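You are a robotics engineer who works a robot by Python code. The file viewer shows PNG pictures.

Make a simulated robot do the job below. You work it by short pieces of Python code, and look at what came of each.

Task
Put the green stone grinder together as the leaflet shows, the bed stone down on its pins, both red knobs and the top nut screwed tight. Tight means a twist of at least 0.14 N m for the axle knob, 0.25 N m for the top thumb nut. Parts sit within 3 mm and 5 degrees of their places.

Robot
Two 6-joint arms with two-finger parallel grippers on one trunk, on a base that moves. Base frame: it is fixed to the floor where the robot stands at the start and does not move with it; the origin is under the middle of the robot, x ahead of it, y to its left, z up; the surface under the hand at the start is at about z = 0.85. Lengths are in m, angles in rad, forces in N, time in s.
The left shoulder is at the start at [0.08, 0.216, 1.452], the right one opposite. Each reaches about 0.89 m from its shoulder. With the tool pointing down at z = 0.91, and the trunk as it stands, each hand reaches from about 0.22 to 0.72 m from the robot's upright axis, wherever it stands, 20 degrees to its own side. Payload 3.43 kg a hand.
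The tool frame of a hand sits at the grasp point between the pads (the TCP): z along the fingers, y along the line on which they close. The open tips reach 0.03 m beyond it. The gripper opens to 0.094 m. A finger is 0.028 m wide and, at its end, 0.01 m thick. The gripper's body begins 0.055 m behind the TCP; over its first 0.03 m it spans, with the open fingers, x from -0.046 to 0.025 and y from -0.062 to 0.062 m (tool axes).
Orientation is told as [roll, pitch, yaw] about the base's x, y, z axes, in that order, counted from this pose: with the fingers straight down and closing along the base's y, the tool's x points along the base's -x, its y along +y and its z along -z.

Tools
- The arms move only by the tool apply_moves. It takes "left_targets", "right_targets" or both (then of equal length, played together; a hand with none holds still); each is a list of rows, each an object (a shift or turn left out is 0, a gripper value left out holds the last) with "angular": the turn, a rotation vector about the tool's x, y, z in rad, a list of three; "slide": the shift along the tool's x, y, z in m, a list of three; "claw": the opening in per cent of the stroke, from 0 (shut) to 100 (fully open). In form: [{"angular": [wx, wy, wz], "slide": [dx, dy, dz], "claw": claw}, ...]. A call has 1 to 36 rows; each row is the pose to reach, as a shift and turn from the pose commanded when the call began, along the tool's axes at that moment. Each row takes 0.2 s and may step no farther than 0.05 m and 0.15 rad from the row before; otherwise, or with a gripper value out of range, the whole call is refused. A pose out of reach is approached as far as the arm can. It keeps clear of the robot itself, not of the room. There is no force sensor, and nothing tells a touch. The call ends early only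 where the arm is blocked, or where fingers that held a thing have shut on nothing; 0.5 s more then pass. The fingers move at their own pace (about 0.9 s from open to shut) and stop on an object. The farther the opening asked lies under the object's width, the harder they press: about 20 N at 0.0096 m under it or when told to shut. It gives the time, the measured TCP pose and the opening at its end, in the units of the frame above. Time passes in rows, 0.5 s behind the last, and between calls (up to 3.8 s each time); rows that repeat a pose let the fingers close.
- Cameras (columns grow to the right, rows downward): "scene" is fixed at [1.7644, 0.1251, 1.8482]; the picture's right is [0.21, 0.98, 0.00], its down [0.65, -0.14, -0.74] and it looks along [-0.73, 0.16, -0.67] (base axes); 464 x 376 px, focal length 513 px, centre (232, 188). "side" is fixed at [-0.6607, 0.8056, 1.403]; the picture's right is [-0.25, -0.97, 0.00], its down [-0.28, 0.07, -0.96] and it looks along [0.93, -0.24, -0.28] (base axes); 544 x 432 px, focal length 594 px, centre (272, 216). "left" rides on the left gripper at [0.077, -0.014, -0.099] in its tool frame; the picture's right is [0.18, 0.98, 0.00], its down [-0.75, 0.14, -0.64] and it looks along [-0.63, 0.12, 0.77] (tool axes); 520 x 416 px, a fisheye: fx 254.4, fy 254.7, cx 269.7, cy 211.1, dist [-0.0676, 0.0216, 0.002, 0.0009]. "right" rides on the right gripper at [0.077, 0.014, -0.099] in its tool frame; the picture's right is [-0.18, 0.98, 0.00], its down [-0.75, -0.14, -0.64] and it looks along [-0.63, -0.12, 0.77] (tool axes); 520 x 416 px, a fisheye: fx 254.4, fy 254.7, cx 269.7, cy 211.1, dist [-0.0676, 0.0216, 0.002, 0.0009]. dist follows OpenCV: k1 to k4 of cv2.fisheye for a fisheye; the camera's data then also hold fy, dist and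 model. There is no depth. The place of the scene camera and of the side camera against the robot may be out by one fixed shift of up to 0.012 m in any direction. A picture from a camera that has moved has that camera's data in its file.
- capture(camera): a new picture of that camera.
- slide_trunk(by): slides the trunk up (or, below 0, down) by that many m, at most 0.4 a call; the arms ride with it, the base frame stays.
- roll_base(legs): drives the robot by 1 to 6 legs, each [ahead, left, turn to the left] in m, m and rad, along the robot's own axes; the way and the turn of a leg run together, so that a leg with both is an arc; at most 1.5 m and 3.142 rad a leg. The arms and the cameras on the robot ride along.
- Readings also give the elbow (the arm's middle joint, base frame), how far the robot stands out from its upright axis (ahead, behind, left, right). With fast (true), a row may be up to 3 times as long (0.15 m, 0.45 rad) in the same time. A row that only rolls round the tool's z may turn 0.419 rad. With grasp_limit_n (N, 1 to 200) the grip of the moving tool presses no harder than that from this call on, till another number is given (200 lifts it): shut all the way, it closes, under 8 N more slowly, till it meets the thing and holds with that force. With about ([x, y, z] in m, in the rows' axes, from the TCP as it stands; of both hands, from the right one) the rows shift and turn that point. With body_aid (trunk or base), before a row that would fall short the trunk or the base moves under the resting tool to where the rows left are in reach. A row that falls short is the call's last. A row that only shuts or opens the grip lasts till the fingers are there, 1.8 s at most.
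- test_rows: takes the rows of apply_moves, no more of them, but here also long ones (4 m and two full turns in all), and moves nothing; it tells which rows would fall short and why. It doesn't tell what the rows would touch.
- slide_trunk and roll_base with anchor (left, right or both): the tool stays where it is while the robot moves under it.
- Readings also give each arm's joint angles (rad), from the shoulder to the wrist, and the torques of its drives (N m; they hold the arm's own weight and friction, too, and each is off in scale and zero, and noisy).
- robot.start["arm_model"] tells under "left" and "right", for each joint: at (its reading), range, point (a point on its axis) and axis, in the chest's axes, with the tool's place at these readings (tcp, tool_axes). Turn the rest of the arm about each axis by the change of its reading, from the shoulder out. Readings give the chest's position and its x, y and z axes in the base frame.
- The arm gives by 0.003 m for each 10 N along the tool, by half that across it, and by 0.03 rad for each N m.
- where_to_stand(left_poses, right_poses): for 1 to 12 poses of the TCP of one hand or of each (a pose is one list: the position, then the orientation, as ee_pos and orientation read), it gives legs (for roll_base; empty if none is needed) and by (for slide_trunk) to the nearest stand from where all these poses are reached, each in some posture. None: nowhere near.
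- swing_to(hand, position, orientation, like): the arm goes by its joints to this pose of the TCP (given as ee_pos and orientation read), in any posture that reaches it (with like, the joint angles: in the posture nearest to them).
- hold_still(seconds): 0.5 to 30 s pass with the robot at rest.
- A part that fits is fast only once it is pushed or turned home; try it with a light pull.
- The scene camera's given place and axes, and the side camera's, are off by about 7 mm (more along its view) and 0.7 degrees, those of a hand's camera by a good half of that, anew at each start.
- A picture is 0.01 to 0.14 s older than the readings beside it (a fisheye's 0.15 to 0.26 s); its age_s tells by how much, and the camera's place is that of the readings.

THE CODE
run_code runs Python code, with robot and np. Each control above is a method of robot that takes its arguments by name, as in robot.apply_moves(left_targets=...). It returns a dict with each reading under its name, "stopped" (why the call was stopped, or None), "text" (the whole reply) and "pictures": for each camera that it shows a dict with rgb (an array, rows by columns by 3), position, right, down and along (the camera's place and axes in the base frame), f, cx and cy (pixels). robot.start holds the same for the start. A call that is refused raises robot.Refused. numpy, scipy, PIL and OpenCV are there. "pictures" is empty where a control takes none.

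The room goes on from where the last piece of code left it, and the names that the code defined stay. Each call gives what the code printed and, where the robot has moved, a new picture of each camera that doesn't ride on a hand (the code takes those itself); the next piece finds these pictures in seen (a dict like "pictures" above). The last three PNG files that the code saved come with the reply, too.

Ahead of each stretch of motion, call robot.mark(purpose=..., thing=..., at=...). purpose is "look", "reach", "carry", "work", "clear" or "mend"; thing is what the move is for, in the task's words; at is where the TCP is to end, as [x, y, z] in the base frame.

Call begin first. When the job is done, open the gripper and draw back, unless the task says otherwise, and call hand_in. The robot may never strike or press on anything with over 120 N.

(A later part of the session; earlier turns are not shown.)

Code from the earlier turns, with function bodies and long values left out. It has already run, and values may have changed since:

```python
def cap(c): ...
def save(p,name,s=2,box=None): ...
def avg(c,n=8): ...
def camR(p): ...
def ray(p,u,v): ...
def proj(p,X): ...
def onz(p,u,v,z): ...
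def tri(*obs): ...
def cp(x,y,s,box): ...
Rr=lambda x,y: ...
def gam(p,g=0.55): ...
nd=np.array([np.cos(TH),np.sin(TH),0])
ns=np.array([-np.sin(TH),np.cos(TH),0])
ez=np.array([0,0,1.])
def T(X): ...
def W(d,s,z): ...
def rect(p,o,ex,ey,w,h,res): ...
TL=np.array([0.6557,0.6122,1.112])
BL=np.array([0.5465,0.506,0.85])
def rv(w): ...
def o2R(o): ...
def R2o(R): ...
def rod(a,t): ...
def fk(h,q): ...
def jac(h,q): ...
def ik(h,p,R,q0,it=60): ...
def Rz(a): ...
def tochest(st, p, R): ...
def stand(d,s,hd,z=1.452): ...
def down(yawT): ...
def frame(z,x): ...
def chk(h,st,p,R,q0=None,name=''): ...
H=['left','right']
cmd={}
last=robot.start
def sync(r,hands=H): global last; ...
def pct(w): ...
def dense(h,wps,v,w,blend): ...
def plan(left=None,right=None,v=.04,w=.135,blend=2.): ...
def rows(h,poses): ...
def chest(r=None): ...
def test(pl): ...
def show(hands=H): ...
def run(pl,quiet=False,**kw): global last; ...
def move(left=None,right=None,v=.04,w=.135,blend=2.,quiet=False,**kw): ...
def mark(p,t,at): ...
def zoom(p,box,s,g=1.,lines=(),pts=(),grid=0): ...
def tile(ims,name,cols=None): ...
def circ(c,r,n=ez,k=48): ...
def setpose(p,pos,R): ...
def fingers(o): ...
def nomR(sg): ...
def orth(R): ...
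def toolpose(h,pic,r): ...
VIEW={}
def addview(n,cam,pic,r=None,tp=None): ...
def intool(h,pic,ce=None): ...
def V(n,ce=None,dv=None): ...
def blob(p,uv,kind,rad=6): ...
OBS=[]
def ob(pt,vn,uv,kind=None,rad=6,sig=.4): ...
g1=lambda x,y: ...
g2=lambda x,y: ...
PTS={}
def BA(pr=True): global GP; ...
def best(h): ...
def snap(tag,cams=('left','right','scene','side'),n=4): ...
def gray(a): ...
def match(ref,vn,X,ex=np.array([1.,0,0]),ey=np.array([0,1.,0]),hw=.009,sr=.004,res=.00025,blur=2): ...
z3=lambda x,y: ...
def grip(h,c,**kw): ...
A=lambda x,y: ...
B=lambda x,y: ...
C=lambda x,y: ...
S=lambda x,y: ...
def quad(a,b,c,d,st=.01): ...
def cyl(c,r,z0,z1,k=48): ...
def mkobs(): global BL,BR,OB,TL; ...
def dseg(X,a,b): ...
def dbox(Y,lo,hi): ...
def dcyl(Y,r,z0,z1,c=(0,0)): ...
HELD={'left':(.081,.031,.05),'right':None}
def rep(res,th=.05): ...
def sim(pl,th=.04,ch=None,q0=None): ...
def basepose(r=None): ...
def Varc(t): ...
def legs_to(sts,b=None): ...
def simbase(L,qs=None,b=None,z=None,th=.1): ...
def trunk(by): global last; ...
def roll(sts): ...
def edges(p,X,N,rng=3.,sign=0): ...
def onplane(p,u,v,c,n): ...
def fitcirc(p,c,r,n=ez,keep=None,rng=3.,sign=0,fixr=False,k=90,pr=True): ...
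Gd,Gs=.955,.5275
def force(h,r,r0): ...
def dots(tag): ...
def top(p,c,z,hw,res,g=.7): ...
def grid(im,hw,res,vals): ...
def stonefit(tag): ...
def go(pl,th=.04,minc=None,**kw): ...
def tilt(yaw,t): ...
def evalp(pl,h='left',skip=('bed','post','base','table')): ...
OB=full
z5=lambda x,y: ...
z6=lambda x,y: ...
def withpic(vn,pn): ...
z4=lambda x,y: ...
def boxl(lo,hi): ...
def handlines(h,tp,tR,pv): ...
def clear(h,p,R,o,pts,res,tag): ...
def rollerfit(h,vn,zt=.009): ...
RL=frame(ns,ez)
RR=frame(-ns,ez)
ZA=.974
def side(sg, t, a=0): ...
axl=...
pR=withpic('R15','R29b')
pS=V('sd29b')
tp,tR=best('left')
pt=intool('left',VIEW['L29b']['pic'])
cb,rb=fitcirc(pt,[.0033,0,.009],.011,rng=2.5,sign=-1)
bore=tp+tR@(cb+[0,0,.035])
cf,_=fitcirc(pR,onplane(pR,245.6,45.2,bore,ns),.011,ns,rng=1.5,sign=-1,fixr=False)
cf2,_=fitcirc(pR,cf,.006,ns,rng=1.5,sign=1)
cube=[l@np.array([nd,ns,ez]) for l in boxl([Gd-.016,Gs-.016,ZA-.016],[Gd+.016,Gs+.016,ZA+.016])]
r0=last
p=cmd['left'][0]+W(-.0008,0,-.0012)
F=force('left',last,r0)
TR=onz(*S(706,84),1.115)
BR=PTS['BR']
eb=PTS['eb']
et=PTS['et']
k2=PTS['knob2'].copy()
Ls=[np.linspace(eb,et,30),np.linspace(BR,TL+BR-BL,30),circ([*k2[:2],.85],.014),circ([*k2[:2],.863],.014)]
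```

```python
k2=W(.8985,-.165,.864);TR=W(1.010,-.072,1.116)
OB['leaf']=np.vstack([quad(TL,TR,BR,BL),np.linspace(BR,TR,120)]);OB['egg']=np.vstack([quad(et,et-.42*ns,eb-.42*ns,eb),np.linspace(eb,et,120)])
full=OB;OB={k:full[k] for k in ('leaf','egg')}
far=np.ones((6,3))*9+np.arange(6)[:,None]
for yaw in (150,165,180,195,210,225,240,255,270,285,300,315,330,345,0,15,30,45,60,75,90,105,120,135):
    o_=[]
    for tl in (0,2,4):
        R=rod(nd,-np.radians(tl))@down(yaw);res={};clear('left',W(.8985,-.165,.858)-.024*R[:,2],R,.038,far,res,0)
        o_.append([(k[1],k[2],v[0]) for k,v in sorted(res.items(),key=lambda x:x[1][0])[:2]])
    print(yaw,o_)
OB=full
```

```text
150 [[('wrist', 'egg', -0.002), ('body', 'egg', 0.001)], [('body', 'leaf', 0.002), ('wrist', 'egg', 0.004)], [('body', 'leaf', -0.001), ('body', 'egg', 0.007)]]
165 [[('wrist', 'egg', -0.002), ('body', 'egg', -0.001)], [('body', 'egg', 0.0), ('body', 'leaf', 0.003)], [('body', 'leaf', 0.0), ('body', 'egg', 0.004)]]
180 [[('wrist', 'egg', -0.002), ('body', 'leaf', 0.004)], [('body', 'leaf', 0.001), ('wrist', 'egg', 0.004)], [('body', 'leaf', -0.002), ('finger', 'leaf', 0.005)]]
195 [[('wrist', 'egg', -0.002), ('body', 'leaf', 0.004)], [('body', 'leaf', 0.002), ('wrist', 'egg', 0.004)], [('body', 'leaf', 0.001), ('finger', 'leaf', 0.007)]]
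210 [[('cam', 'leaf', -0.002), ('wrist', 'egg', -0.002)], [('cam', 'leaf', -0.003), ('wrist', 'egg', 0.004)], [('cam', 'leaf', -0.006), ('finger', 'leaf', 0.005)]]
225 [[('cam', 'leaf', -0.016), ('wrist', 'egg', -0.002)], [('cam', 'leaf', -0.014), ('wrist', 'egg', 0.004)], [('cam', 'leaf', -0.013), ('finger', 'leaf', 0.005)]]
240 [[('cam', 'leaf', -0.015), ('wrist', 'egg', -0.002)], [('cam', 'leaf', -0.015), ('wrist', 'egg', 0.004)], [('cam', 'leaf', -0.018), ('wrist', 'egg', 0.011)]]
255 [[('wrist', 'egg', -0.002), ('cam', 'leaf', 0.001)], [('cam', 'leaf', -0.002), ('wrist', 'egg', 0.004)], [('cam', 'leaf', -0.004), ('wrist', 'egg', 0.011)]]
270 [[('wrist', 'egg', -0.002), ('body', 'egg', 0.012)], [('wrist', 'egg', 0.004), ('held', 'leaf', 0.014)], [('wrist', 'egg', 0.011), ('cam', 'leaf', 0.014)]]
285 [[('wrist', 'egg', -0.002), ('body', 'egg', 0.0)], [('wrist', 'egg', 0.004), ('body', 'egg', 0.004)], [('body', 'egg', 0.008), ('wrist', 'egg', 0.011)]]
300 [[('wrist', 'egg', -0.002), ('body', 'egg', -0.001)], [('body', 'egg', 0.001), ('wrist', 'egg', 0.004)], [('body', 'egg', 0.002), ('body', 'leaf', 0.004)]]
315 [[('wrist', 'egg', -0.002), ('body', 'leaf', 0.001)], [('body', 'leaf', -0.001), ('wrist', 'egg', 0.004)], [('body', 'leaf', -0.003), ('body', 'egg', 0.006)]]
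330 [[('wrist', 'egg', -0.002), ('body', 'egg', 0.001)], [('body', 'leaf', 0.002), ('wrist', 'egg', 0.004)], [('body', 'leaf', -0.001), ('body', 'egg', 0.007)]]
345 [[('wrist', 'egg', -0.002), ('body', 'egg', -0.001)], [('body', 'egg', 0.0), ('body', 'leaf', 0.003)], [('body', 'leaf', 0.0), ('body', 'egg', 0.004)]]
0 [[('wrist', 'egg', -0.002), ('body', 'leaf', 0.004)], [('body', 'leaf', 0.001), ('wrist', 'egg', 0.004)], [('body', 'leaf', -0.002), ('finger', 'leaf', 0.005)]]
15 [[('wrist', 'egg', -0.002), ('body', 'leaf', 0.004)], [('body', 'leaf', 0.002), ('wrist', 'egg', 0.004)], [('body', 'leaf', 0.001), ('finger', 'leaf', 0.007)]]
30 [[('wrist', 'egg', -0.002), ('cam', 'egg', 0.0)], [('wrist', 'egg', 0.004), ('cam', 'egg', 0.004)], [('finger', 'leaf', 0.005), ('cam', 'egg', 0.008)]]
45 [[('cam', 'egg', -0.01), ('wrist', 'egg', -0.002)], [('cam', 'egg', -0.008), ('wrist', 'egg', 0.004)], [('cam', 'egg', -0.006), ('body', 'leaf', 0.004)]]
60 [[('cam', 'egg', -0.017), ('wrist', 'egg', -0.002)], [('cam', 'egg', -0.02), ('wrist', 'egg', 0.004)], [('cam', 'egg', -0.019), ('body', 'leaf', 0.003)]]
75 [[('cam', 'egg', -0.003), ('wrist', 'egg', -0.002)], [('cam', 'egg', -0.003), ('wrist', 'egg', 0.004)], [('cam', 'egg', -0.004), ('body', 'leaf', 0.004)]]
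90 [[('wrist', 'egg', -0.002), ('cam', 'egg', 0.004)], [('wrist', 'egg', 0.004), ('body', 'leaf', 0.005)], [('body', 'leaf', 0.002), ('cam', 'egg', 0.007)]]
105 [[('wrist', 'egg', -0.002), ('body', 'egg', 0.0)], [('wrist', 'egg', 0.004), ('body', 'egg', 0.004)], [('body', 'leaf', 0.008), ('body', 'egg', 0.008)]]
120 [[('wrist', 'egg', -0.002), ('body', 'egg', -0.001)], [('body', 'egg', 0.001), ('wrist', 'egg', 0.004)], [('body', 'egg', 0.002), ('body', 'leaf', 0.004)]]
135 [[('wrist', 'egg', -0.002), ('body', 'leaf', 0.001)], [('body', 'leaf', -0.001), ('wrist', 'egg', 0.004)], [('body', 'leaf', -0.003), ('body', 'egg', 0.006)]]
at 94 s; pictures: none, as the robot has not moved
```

```python
def clear(h,p,R,o,pts,res,tag):
    sg=-1 if h=='left' else 1
    for n,X in OB.items():
        Y=(X-p)@R;Ya=Y.copy();Ya[:,1]=np.abs(Ya[:,1]);wy=max(.05,o/2+.016)
        D={'upper':dseg(X,pts[1],pts[2])-.055,'fore':np.minimum(dseg(X,pts[2],pts[2]+.72*(pts[4]-pts[2]))-.046,dseg(X,pts[2],pts[4])-.037),'wrist':dseg(X,p-.205*R[:,2],p-.135*R[:,2])-.04,
           'body':np.minimum(dbox(Y,[-.026,-wy,-.108],[.026,wy,-.055]),dbox(Y,[-.046,-.018,-.095],[0,.018,-.055])),
           'cam':np.minimum(np.linalg.norm(Y-[.086,sg*.016,-.11],axis=1)-.023,dseg(Y,np.array([.03,0,-.13]),np.array([.08,sg*.016,-.125]))-.016),
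           'finger':np.minimum(dbox(Ya,[-.014,o/2,0],[.014,o/2+.010,.03]),dbox(Ya,[-.014,o/2,-.055],[.014,o/2+.016,0.003]))}
        if HELD[h]: D['held']=dcyl(Y,*HELD[h])
        for k,d in D.items():
            m=d.min()
            if m<res.get((h,k,n),(9,))[0]: res[(h,k,n)]=(round(float(m),3),tag)
HELD['left']=None
def hcyl(s0,s1,r): return np.vstack([circ(W(Gd,s_,.9745),r,ns,36) for s_ in np.linspace(s0,s1,6)])
OB['rollerL']=hcyl(Gs-.051,Gs-.016,.029)
pRoll=cmd['left'][0].copy()
p,R=cmd['left'];mark('clear','roller stone (near axle)',p-.05*ns)
run({'left':[(p-.001*ns,R,pct(.072))]});p,R=cmd['left']
pl=plan(left=[(p-.035*ns,None,None,.02),(p+W(.01,-.07,.015),None,None,.03),(W(1.04,.26,1.0),side(1,55,15),pct(.05)),(W(1.055,.17,1.04),rod(ns,np.radians(10))@down(260),pct(.04))],v=.045)
if go(pl):
    run(pl);snap('31')
    stF=stand(1.50,.13,168);simbase(legs_to([stF]))
    tile([zoom(withpic('R15','R31'),(180,0,360,120),5,.7,axl),zoom(V('sd31'),(70,190,180,280),8,.7,axl)],'c.png')
```

```text
left T [0.9552 0.4665 0.971 ] meas-cmd mm [-0.  -2.  -0.8] rot mrad [-1.7 -0.6 -0.7] open 0.0717 q [-0.079  0.36   0.618  1.796 -1.25   0.942] tau [ 0.22 13.26  5.29  0.87 -0.63  0.02]
sim left 19 rows, end q [ 0.06 -0.27  2.25 -0.05 -1.82  1.64] worst margin 0.19 row 17 err 0.0000 dq 0.20
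clearances: [(('left', 'finger', 'rollerL'), (0.007, 1)), (('left', 'finger', 'bed'), (0.014, 1)), (('left', 'body', 'base'), (0.028, 0)), (('left', 'finger', 'base'), (0.029, 1)), (('left', 'finger', 'hub'), (0.033, 0)), (('left', 'wrist', 'gusset'), (0.037, 1)), (('left', 'body', 'bed'), (0.039, 0))]
every row is in reach
left T [1.0537 0.1693 1.0388] meas-cmd mm [-1.3 -0.7 -1.2] rot mrad [-2.  -0.6  0.3] open 0.0388 q [ 0.059 -0.265  2.246 -0.045 -1.813  1.635] tau [ 0.5   3.78  6.41  0.08  0.31 -0.04]
legs [[-0.069, 0.144, 0.105]] axis-table 0.368
clearances: [(('left', 'body', 'leaf'), (0.052, 1.0)), (('left', 'finger', 'leaf'), (0.062, 1.0)), (('left', 'finger', 'gusset'), (0.068, 0.67)), (('left', 'body', 'gusset'), (0.088, 0.67)), (('left', 'wrist', 'leaf'), (0.091, 1.0))]
at 99 s; pictures: scene, side, c.png
```

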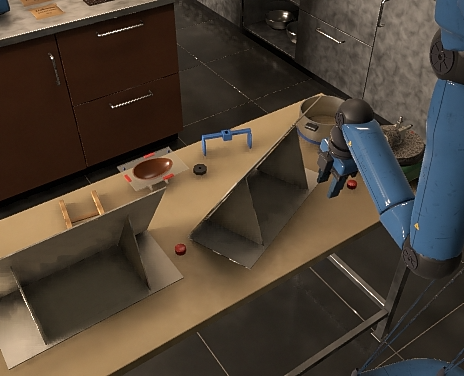

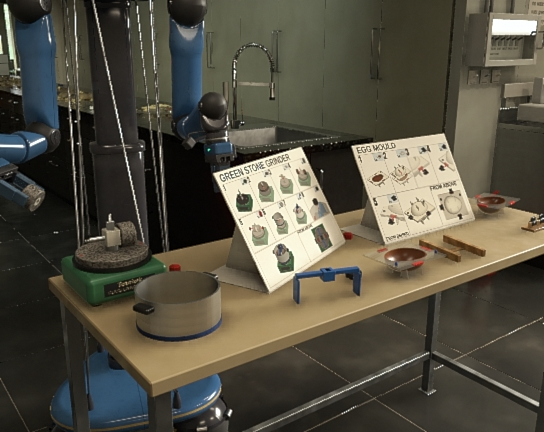

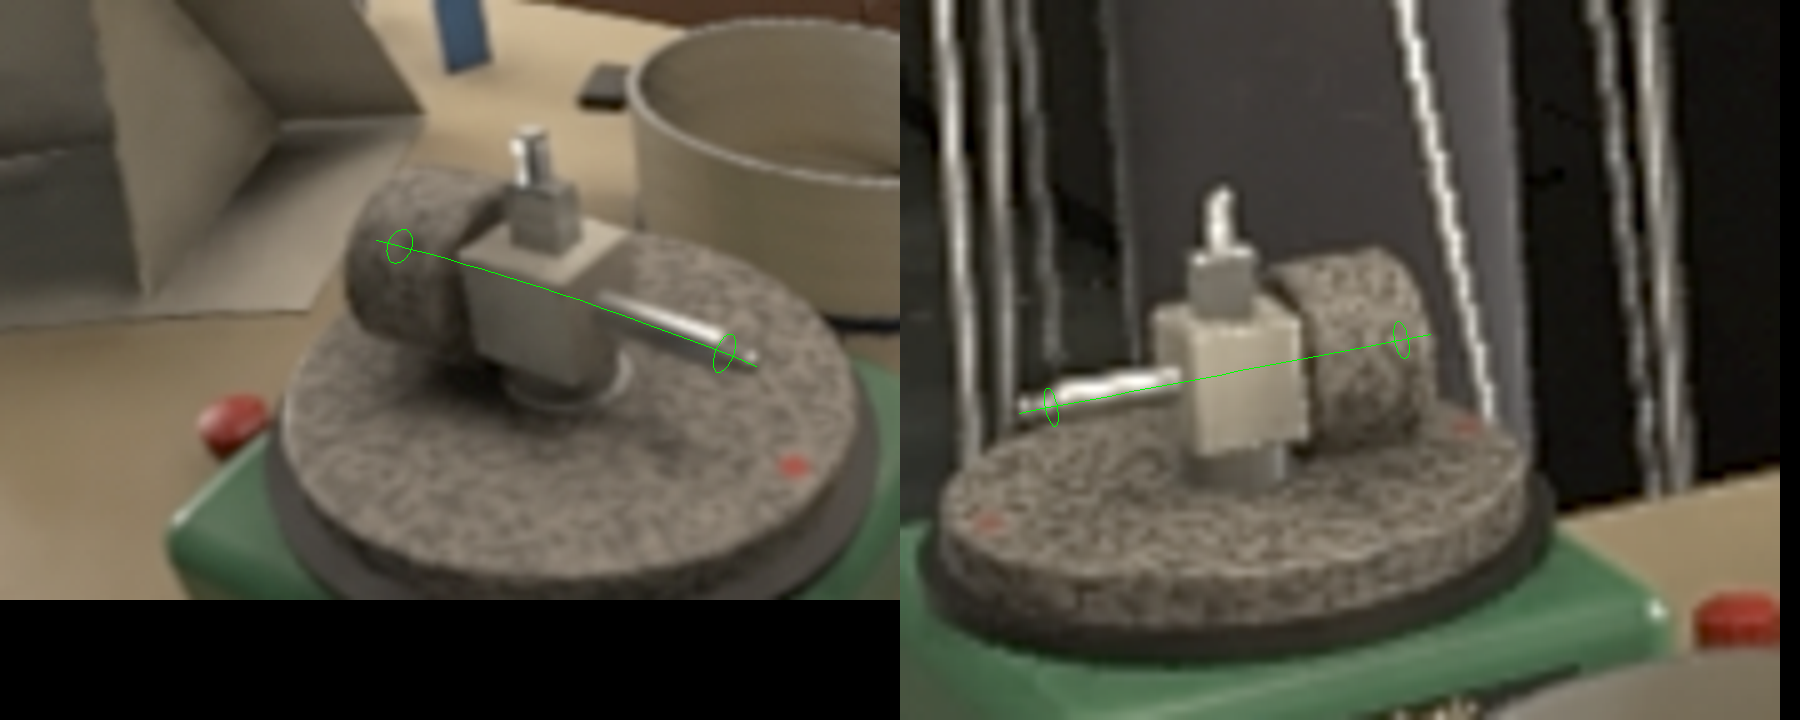

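```python
snap('31b',n=8);pR=withpic('R15','R31b')
tile([zoom(pR,(290,45,345,90),14,.7,axl),zoom(V('sd31b'),(78,225,118,255),20,.7,axl)],'c.png')
mark('reach','red knob (between the leaflets)',k2+[0,0,.018])
roll([stF]);snap('32',('left','right'))
for h in H: cmd[h]=best(h)
Rk2=rod(nd,-np.radians(3.5))@down(272);pk2=W(.8985,-.165,.858)-.0245*Rk2[:,2];print(T(pk2),T(cmd['left'][0]))
fw=lambda t:rod(ns,np.radians(t))
IN=[(W(1.04,-.135,1.06),fw(10)@down(270)),(W(.93,-.143,1.06),fw(5)@down(271)),(W(.9,-.15,.99),Rk2),(W(.8985,-.152,.925),Rk2,None,.02),(W(.8985,-.153,.922),Rk2,None,.003)]
pl=plan(left=IN+[(pk2+W(0,.001,.02),None,None,.01),(pk2,None,None,.01)],v=.03);go(pl,.035)
```

```text
roll None [1.5021 0.1291 0.    ] -191.76779084791343 0.0388 0.0575
[ 0.8985 -0.1635  0.8825] [ 1.1004 -0.0336  1.0383]
sim left 21 rows, end q [ 0.38  0.44  0.91 -0.06 -1.34  1.44] worst margin 0.09 row 5 err 0.0000 dq 0.14
clearances: [(('left', 'finger', 'table'), (0.002, 20)), (('left', 'body', 'egg'), (0.008, 16)), (('left', 'wrist', 'egg'), (0.009, 18)), (('left', 'body', 'leaf'), (0.011, 3)), (('left', 'fore', 'leaf'), (0.014, 20)), (('left', 'cam', 'leaf'), (0.018, 20)), (('left', 'fore', 'egg'), (0.018, 20)), (('left', 'finger', 'leaf'), (0.022, 15)), (('left', 'finger', 'egg'), (0.033, 17)), (('left', 'cam', 'gusset'), (0.034, 20))]
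every row is in reach
at 101 s; pictures: scene, side, c.png
```

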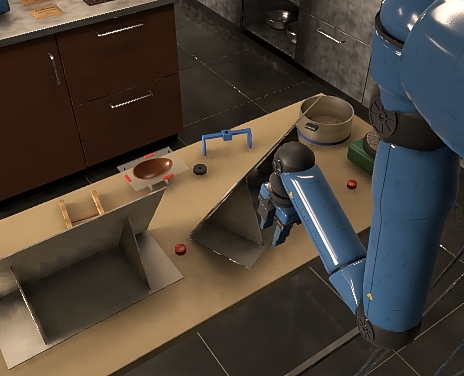

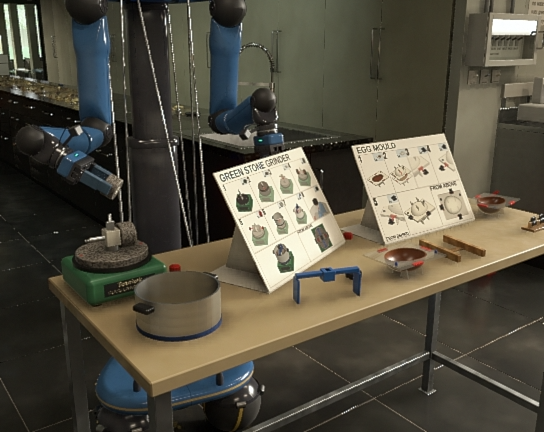

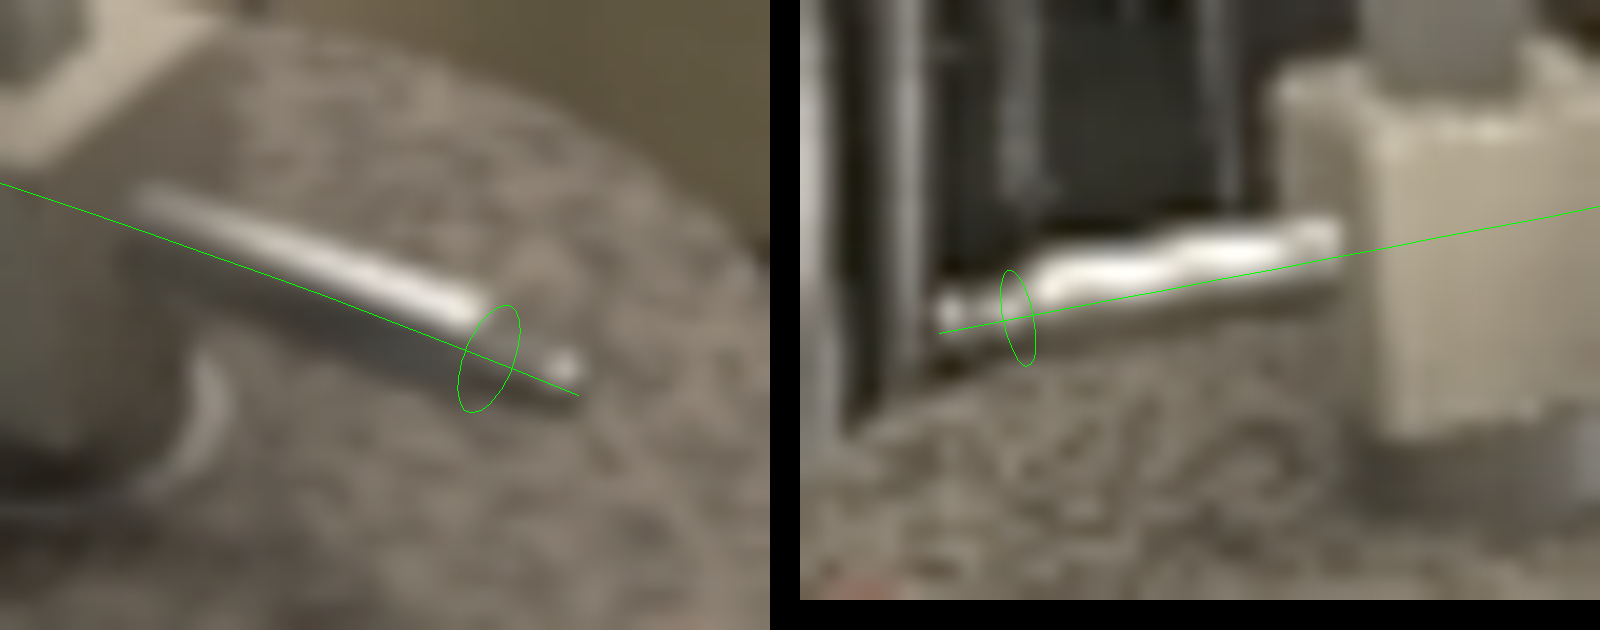

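```python
IN=[(W(1.08,-.135,1.058),fw(10)@down(270)),(W(.93,-.138,1.06),fw(5)@down(271)),(W(.895,-.146,.99),Rk2),(W(.8985,-.150,.925),Rk2,None,.02),(W(.8985,-.1505,.923),Rk2,None,.002)]
pl=plan(left=IN+[(pk2+W(0,.004,.02),None,None,.01),(pk2+W(0,0,.008),None,None,.01),(pk2,None,None,.01)],v=.012);sim(pl,.03)
pl=plan(left=IN,v=.03)
if go(pl,.03):
    run(pl);snap('33')
    Ls=[np.linspace(eb,et,30),np.linspace(BR,TR,30),circ([*k2[:2],.85],.014),circ([*k2[:2],.863],.014)]
    zoom(V('L33'),(0,0,520,416),2,.7,Ls).save('a.png');zoom(V('L33'),(230,110,310,200),10,.7,Ls).save('b.png')
    tile([zoom(V('sd33'),(290,110,400,240),6,.7),zoom(V('sc33'),(130,140,260,270),6,.7)],'c.png')
```

```text
sim left 39 rows, end q [ 0.38  0.44  0.91 -0.06 -1.34  1.44] worst margin 0.08 row 13 err 0.0000 dq 0.06
clearances: [(('left', 'finger', 'table'), (0.002, 38)), (('left', 'wrist', 'egg'), (0.009, 37)), (('left', 'body', 'egg'), (0.009, 34)), (('left', 'fore', 'leaf'), (0.013, 34)), (('left', 'body', 'leaf'), (0.017, 32)), (('left', 'cam', 'leaf'), (0.018, 38)), (('left', 'fore', 'egg'), (0.018, 38)), (('left', 'finger', 'leaf'), (0.02, 33))]
sim left 18 rows, end q [ 0.36  0.39  1.12 -0.06 -1.5   1.46] worst margin 0.08 row 6 err 0.0000 dq 0.14
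clearances: [(('left', 'body', 'egg'), (0.012, 17)), (('left', 'fore', 'leaf'), (0.013, 17)), (('left', 'body', 'leaf'), (0.017, 16)), (('left', 'finger', 'leaf'), (0.021, 17)), (('left', 'wrist', 'egg'), (0.021, 17))]
every row is in reach
left T [ 0.8971 -0.1483  0.9229] meas-cmd mm [-1.4  2.2 -0.1] rot mrad [ 1.   1.9 -1.8] open 0.0388 q [ 0.356  0.386  1.124 -0.059 -1.497  1.457] tau [-0.35 14.73  6.69 -0.03 -0.03  0.02]
at 105 s; pictures: scene, side, a.png, b.png, c.png
```

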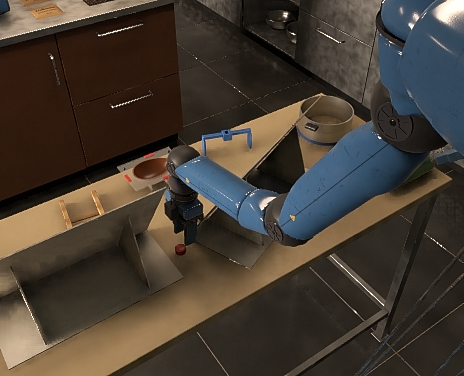

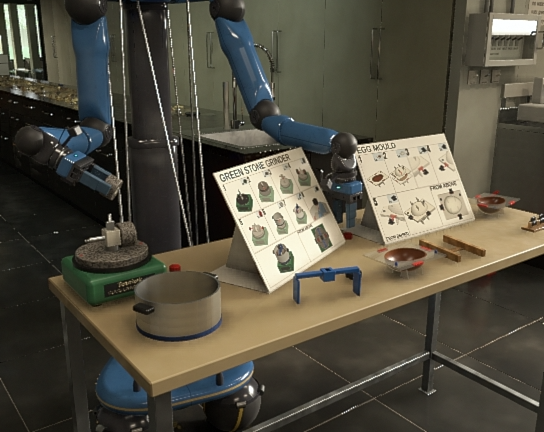

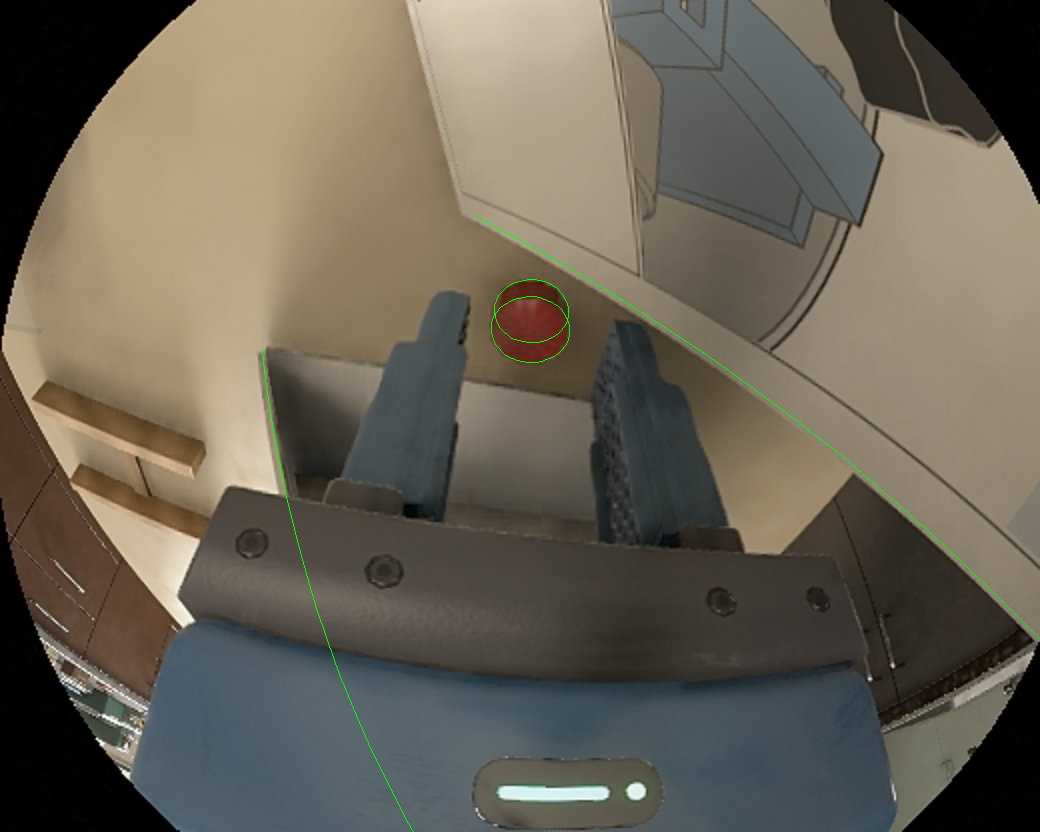

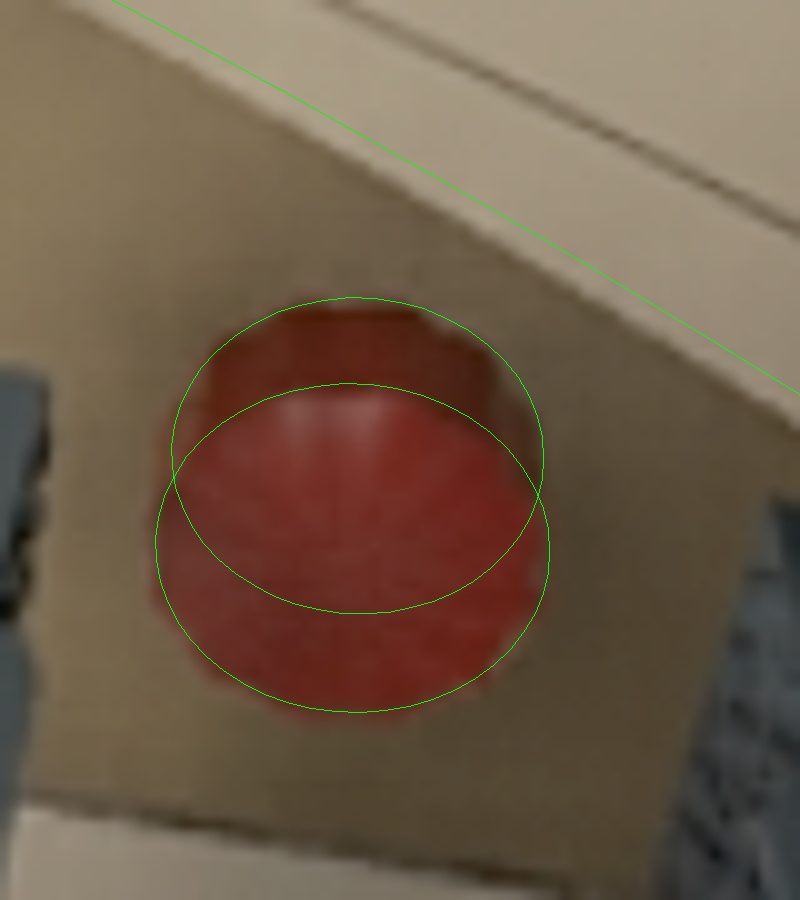

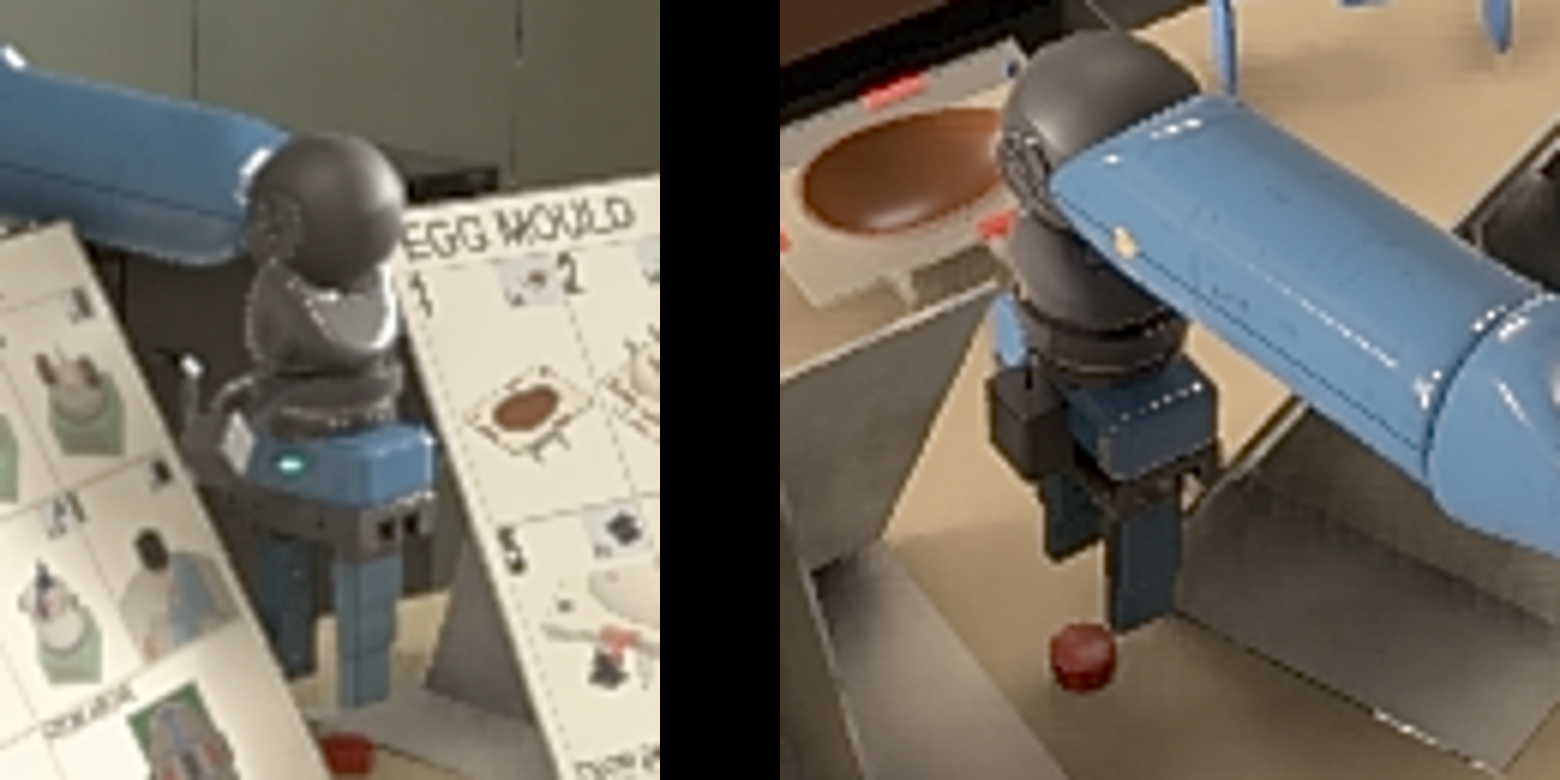

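```python
tp,tR=best('left');kc,_=fitcirc(V('L33'),W(.898,-.166,.862),.0138,rng=2,keep=lambda u,v:v>160);print(T(tp))
off=cmd['left'][0]-tp;pk=np.r_[kc[:2],.858]-.0255*Rk2[:,2]+off;r0=last
pl=plan(left=[(pk+W(0,.005,.021),None,None,.012),(pk+W(0,0,.008),None,None,.008),(pk,None,None,.004)],v=.012)
if go(pl,.02):
    run(pl);print('F',force('left',last,r0));snap('34',('left',));grip('left',0);snap('35',('left',))
    zt=best('left')[0][2]-.85;print(zt)
    kn=Rk2.T@-ez;kl=[circ(np.array([0,0,zt-.008])+kn*.008,.014,kn),circ(np.array([0,0,zt-.008])-kn*.004,.014,kn)]
    tile([zoom(intool('left',VIEW[n]['pic']),(215,125,325,225),7,.6,kl) for n in ('L34','L35')],'a.png')
```

```text
circle [0.8956 0.1793 0.862 ] T [ 0.8981 -0.1661  0.862 ] r 0.0140 n 55 med res 0.22 mm
[ 0.8974 -0.1488  0.9237]
sim left 8 rows, end q [ 0.39  0.44  0.91 -0.06 -1.34  1.43] worst margin 0.52 row 0 err 0.0000 dq 0.04
clearances: [(('left', 'finger', 'table'), (0.002, 7)), (('left', 'wrist', 'egg'), (0.006, 5)), (('left', 'body', 'egg'), (0.009, 1)), (('left', 'fore', 'leaf'), (0.013, 0)), (('left', 'fore', 'egg'), (0.015, 5)), (('left', 'body', 'leaf'), (0.018, 0)), (('left', 'cam', 'leaf'), (0.018, 7))]
every row is in reach
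left T [ 0.899  -0.1658  0.8821] meas-cmd mm [-0.2  0.4 -0.7] rot mrad [ 1.   1.9 -1.8] open 0.0388 q [ 0.391  0.431  0.922 -0.059 -1.339  1.433] tau [ 0.24 14.96  6.16  0.01  0.11 -0.05]
F [0.6878 0.8332 1.6419]
left T [ 0.8988 -0.1657  0.8824] meas-cmd mm [-0.4  0.5 -0.4] rot mrad [ 1.   1.9 -1.8] open 0.0272 q [ 0.389  0.431  0.922 -0.059 -1.34   1.433] tau [ 0.15 15.24  5.93 -0.01  0.    0.  ]
0.032833943782250685
at 108 s; pictures: scene, side, a.png
```

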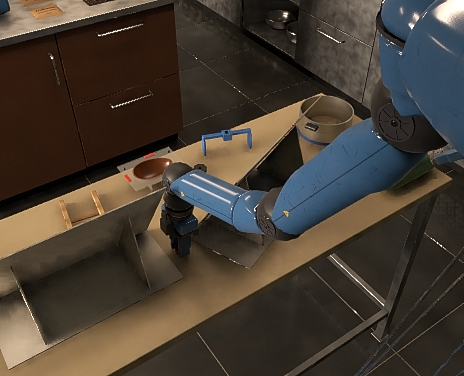

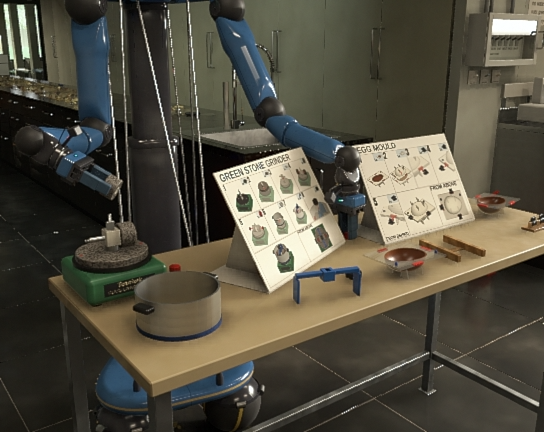

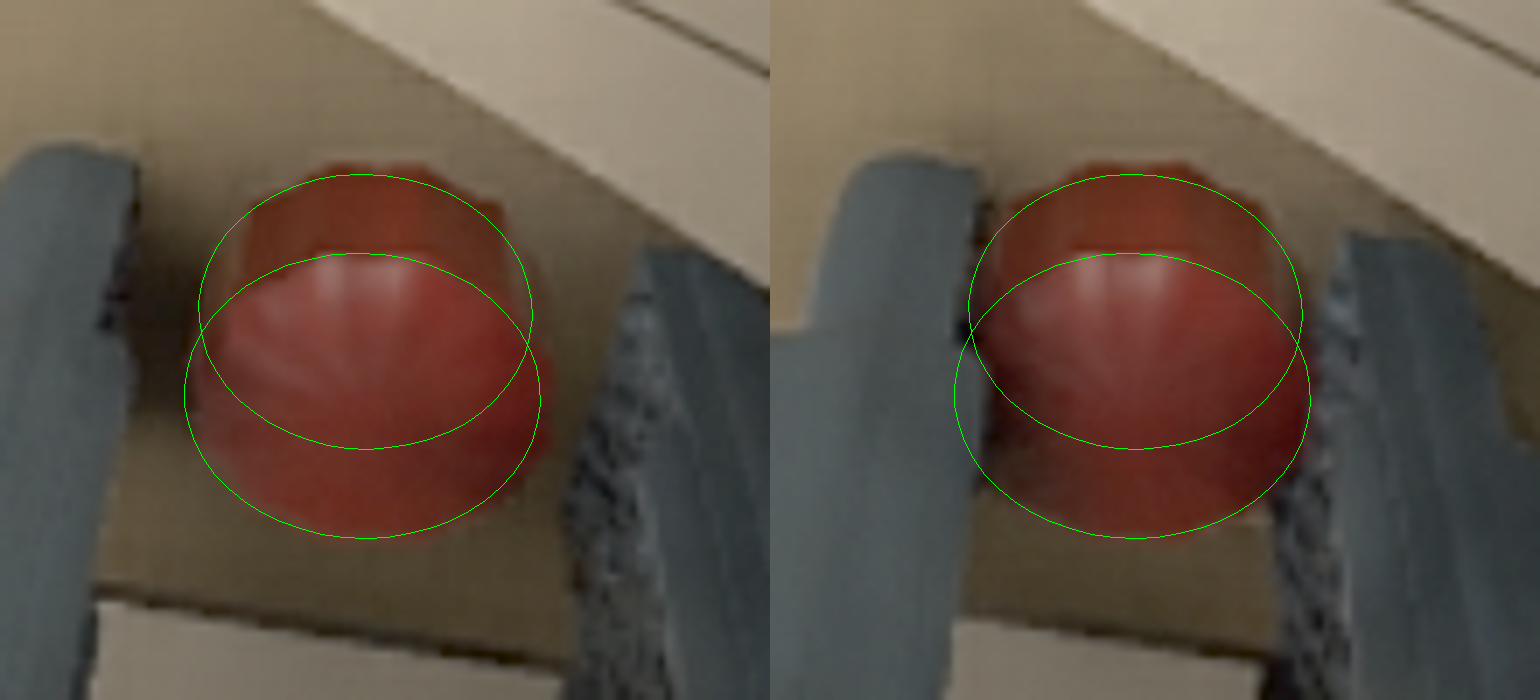

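```python
HELD['left']=(.014,.019,.033);KN2=kn.copy()
pl=plan(left=[(pk+W(0,.001,.008),None,None,.008),(pk+W(0,.006,.021),None,None,.012),(W(.8985,-.150,.925),Rk2,None,.02),(W(.895,-.146,.99),Rk2),(W(.93,-.138,1.06),fw(5)@down(271)),(W(1.08,-.135,1.06),fw(10)@down(270)),(W(1.115,-.03,1.065),side(1,60,20))],v=.035)
if go(pl,.025):
    mark('carry','red knob and roller stone',W(Gd,Gs-.09,ZA));run(pl)
    stW=stand(1.44,.53,180);simbase(legs_to([stW]));simbase(legs_to([stW]),z=1.447)
    st=(*stW[:3],1.447)
    chk('left',st,W(.955,.41,.975),RL,name='L side');chk('right',st,W(.955,.66,.975),RR,name='R side');chk('right',st,W(.955,.588,.975),RR,name='R side');chk('right',st,W(.961,.367,.883),down(150),name='knob1')
```

```text
sim left 19 rows, end q [ 0.47 -0.29  2.27  0.55 -1.89  1.85] worst margin 0.06 row 14 err 0.0000 dq 0.16
clearances: [(('left', 'held', 'table'), (0.002, 0)), (('left', 'finger', 'table'), (0.004, 0)), (('left', 'wrist', 'egg'), (0.007, 0)), (('left', 'body', 'egg'), (0.008, 3)), (('left', 'fore', 'leaf'), (0.014, 3)), (('left', 'fore', 'egg'), (0.015, 0)), (('left', 'cam', 'leaf'), (0.019, 0)), (('left', 'body', 'leaf'), (0.02, 4)), (('left', 'held', 'leaf'), (0.02, 4)), (('left', 'finger', 'leaf'), (0.021, 3))]
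every row is in reach
left T [ 1.115  -0.0293  1.064 ] meas-cmd mm [-0.   0.7 -1. ] rot mrad [-2.4  1.9  0.7] open 0.0271 q [ 0.468 -0.288  2.276  0.55  -1.887  1.857] tau [ 0.36  3.34  6.14  0.57  0.16 -0.04]
legs [[0.102, -0.391, 0.205]] axis-table 0.337
clearances: [(('left', 'body', 'leaf'), (0.064, 0.0)), (('left', 'finger', 'leaf'), (0.067, 0.0)), (('right', 'held', 'bed'), (0.094, 0.33))]
legs [[0.102, -0.391, 0.205]] axis-table 0.337
clearances: [(('right', 'held', 'base'), (0.045, 0.5)), (('right', 'held', 'bed'), (0.051, 0.29)), (('right', 'finger', 'bed'), (0.053, 0.29)), (('right', 'finger', 'base'), (0.056, 0.42)), (('left', 'body', 'leaf'), (0.068, 0.0)), (('left', 'cam', 'leaf'), (0.079, 0.0)), (('left', 'finger', 'leaf'), (0.086, 0.0)), (('left', 'wrist', 'leaf'), (0.089, 0.0)), (('right', 'finger', 'rollerL'), (0.091, 0.21)), (('right', 'held', 'rollerL'), (0.092, 0.25)), (('left', 'finger', 'gusset'), (0.093, 0.08)), (('right', 'finger', 'hub'), (0.093, 0.5)), (('right', 'held', 'hub'), (0.093, 0.54))]
L side     left [ 0.26  0.26  1.01  1.49 -1.82  1.25] err 0.0000 mar 0.19 elbow [1.24 0.28 1.11] wrist [0.95 0.21 0.97]
R side     right [ 0.29  0.27  0.99  1.48 -1.84  1.25] err 0.0000 mar 0.16 elbow [1.23 0.78 1.11] wrist [0.95 0.86 0.98]
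R side     right [ 0.12  0.22  1.06  1.54 -1.68  1.28] err 0.0000 mar 0.33 elbow [1.25 0.76 1.1 ] wrist [0.95 0.79 0.98]
knob1      right [-0.76  0.63  0.78  0.   -1.41  1.28] err 0.0000 mar 0.60 elbow [1.18 0.58 1.18] wrist [0.96 0.37 1.09]
at 113 s; pictures: scene, side
```

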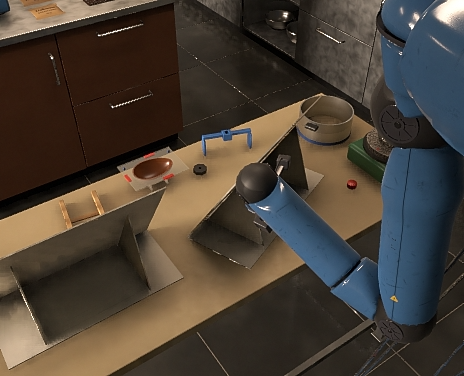

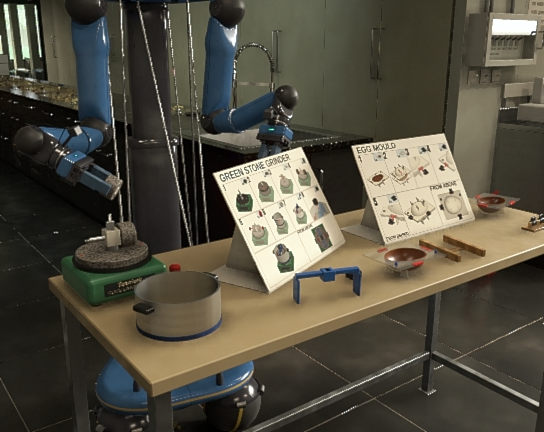

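```python
roll([stW]);snap('36',('left','right'))
for h in H: cmd[h]=best(h)
trunk(-.06);snap('37')
ZA=.9747
axl=[np.linspace(W(Gd,Gs-.0615,ZA),W(Gd,Gs+.0615,ZA),20),circ(W(Gd,Gs-.0525,ZA),.0055,ns),circ(W(Gd,Gs+.0525,ZA),.0055,ns)]
zoom(V('L37'),(0,0,520,416),2,.7,axl).save('a.png');zoom(V('R37'),(0,0,520,416),2,.7,axl).save('b.png')
for h in H: print(T(best(h)[0]),T(cmd[h][0]))
```

```text
roll None [1.4421 0.5255 0.    ] -180.32521930668338 0.0271 0.0575
trunk None 1.5077 1.4458 [-0.778, 0.062]
left T [1.0954 0.2945 1.0057] meas-cmd mm [-0.8  2.8  0.9] rot mrad [-2.6 -1.4 -0.7] open 0.0271 q [ 0.469 -0.288  2.276  0.55  -1.888  1.857] tau [ 0.4   2.83  6.55  0.62  0.27 -0.06]
right T [1.0212 0.7877 1.0011] meas-cmd mm [ 0.6  1.3 -0.8] rot mrad [-3.1 -1.   1.3] open 0.0575 q [ 0.654 -0.084  1.838  1.072 -1.803  1.648] tau [-1.23  8.35  5.4   1.28  0.4   0.22]
[1.0953 0.2939 1.0056] [1.0962 0.2916 1.0048]
[1.0208 0.7881 1.0012] [1.0206 0.7864 1.0019]
at 117 s; pictures: scene, side, a.png, b.png
```

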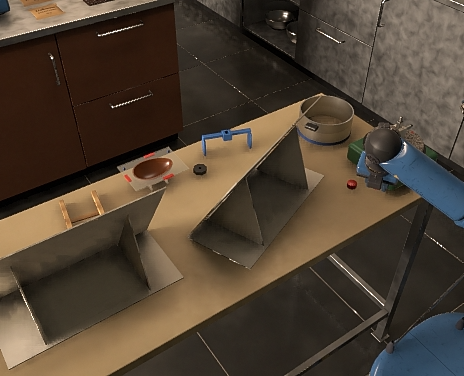

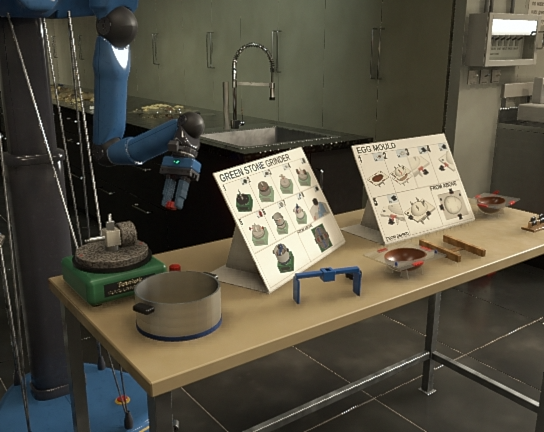

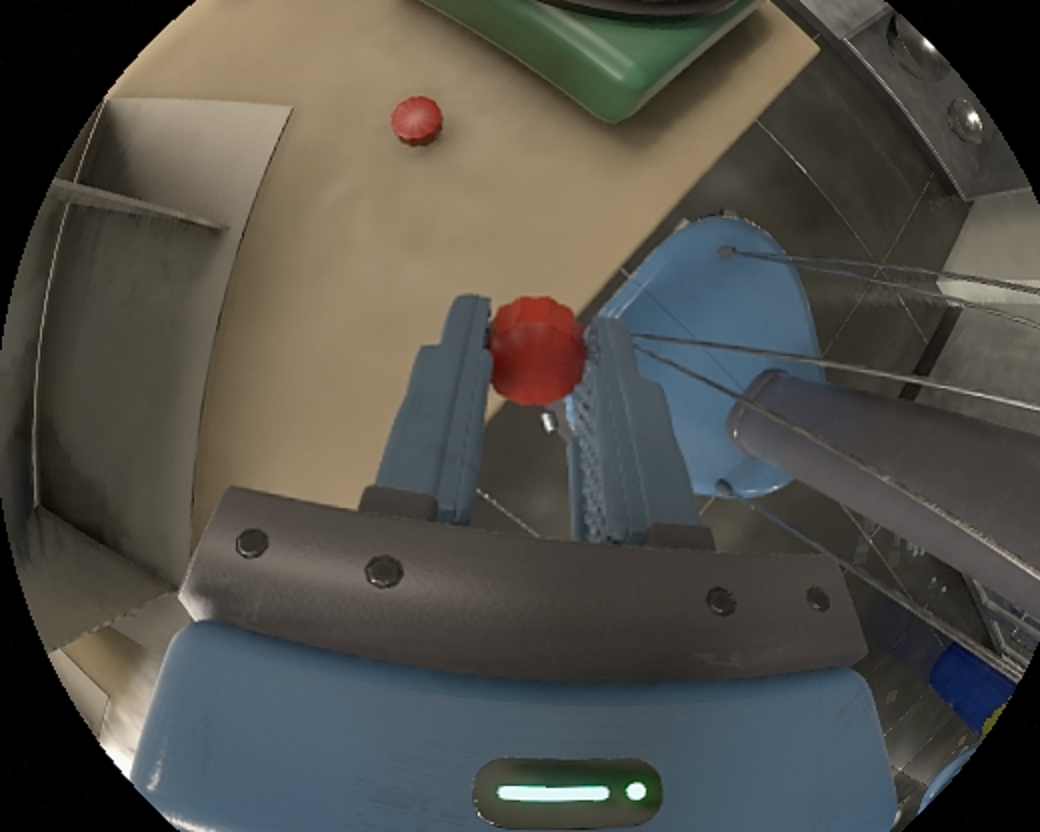

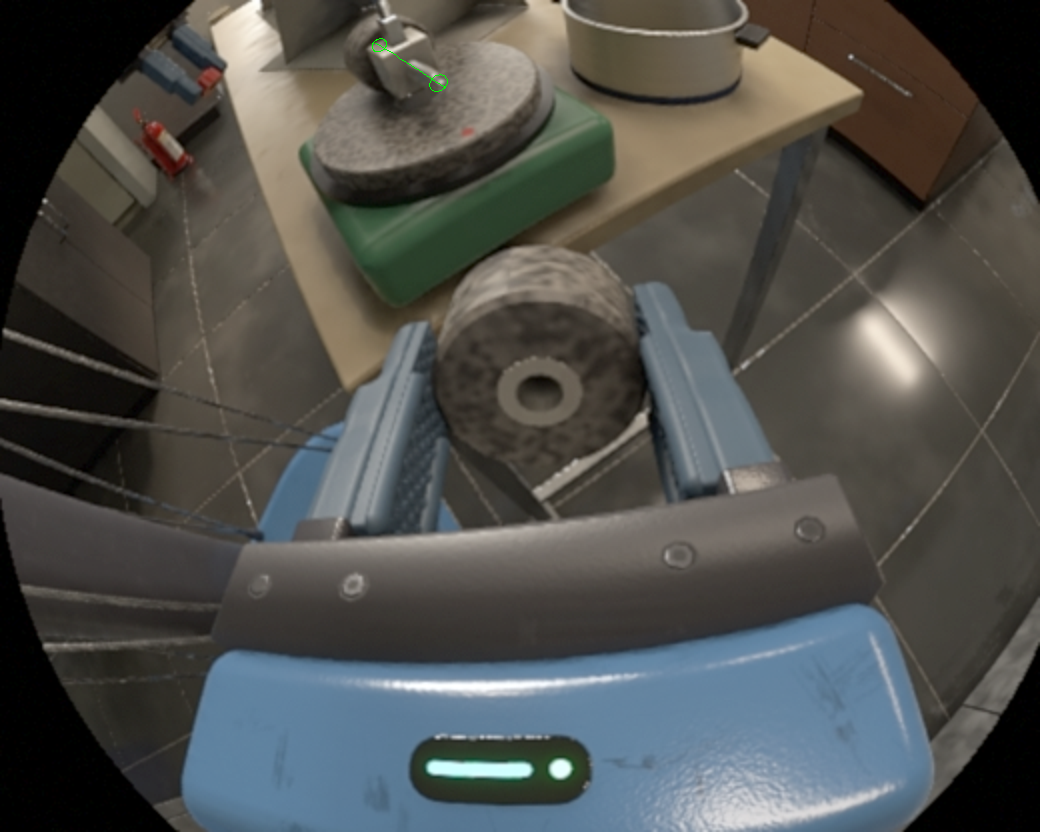

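```python
for h in H: cmd[h]=((cmd[h][0]+best(h)[0])/2,orth(cmd[h][1]+best(h)[1]))
def align(a,b): v=np.cross(a,b);return rv(v/max(np.linalg.norm(v),1e-12)*np.arctan2(np.linalg.norm(v),a@b))
RLk=RL@align(KN2,ez);KF2=np.array([0,0,.0248])+KN2*.008   # knob face centre in the tool
print(KN2,T(RLk@KN2))
pLpre=W(Gd,Gs-.0615-.02,ZA)-RLk@KF2
pl=plan(right=[(W(.965,.69,.985),RR),(W(.955,.650,.978),RR,None,.015),(W(.955,.647,.978),RR,None,.003)],left=[(pLpre+W(.01,-.025,.005),RLk),(pLpre-.003*ns,RLk,None,.015),(pLpre,RLk,None,.003)],v=.035)
if go(pl):
    mark('carry','roller stone (far axle)',W(Gd,Gs+.058,.977));run(pl);snap('38',n=6)
    zoom(V('R38'),(170,20,370,260),4.5,.7,axl).save('a.png');zoom(V('L38'),(170,20,370,260),4.5,.7,axl).save('b.png')
    tile([zoom(V('sc38'),(340,90,450,190),7,.7,axl),zoom(V('sd38'),(50,195,170,280),8,.7,axl)],'c.png')
```

```text
[0.061  0.0021 0.9981] [ 0.  1. -0.]
sim left 13 rows, end q [ 0.26  0.23  1.1   1.45 -1.8   1.31] worst margin 0.11 row 0 err 0.0000 dq 0.17
sim right 13 rows, end q [ 0.25  0.26  1.02  1.5  -1.82  1.27] worst margin 0.11 row 6 err 0.0000 dq 0.14
clearances: [(('right', 'held', 'bed'), (0.006, 11)), (('left', 'held', 'bed'), (0.016, 12)), (('left', 'finger', 'bed'), (0.018, 12)), (('right', 'held', 'hub'), (0.018, 12)), (('left', 'held', 'hub'), (0.019, 12)), (('right', 'held', 'base'), (0.021, 10)), (('right', 'finger', 'bed'), (0.023, 12)), (('left', 'finger', 'hub'), (0.027, 12)), (('left', 'finger', 'base'), (0.031, 11)), (('right', 'finger', 'hub'), (0.031, 12)), (('left', 'held', 'base'), (0.032, 12)), (('left', 'finger', 'rollerL'), (0.032, 12)), (('left', 'held', 'rollerL'), (0.033, 12)), (('right', 'finger', 'base'), (0.035, 11))]
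every row is in reach
left T [0.9536 0.4145 0.9759] meas-cmd mm [-1.4  1.2 -0.3] rot mrad [ 0.3  2.  -0.9] open 0.0271 q [ 0.255  0.234  1.089  1.449 -1.794  1.3  ] tau [-0.04 11.74  5.74  1.1  -0.32  0.  ]
right T [0.9556 0.6477 0.9781] meas-cmd mm [0.6 0.7 0.1] rot mrad [ 0.8 -1.6 -3.3] open 0.0575 q [ 0.251  0.257  1.023  1.496 -1.813  1.272] tau [-1.36 13.46  5.24  1.57 -0.16  0.33]
at 120 s; pictures: scene, side, a.png, b.png, c.png
```

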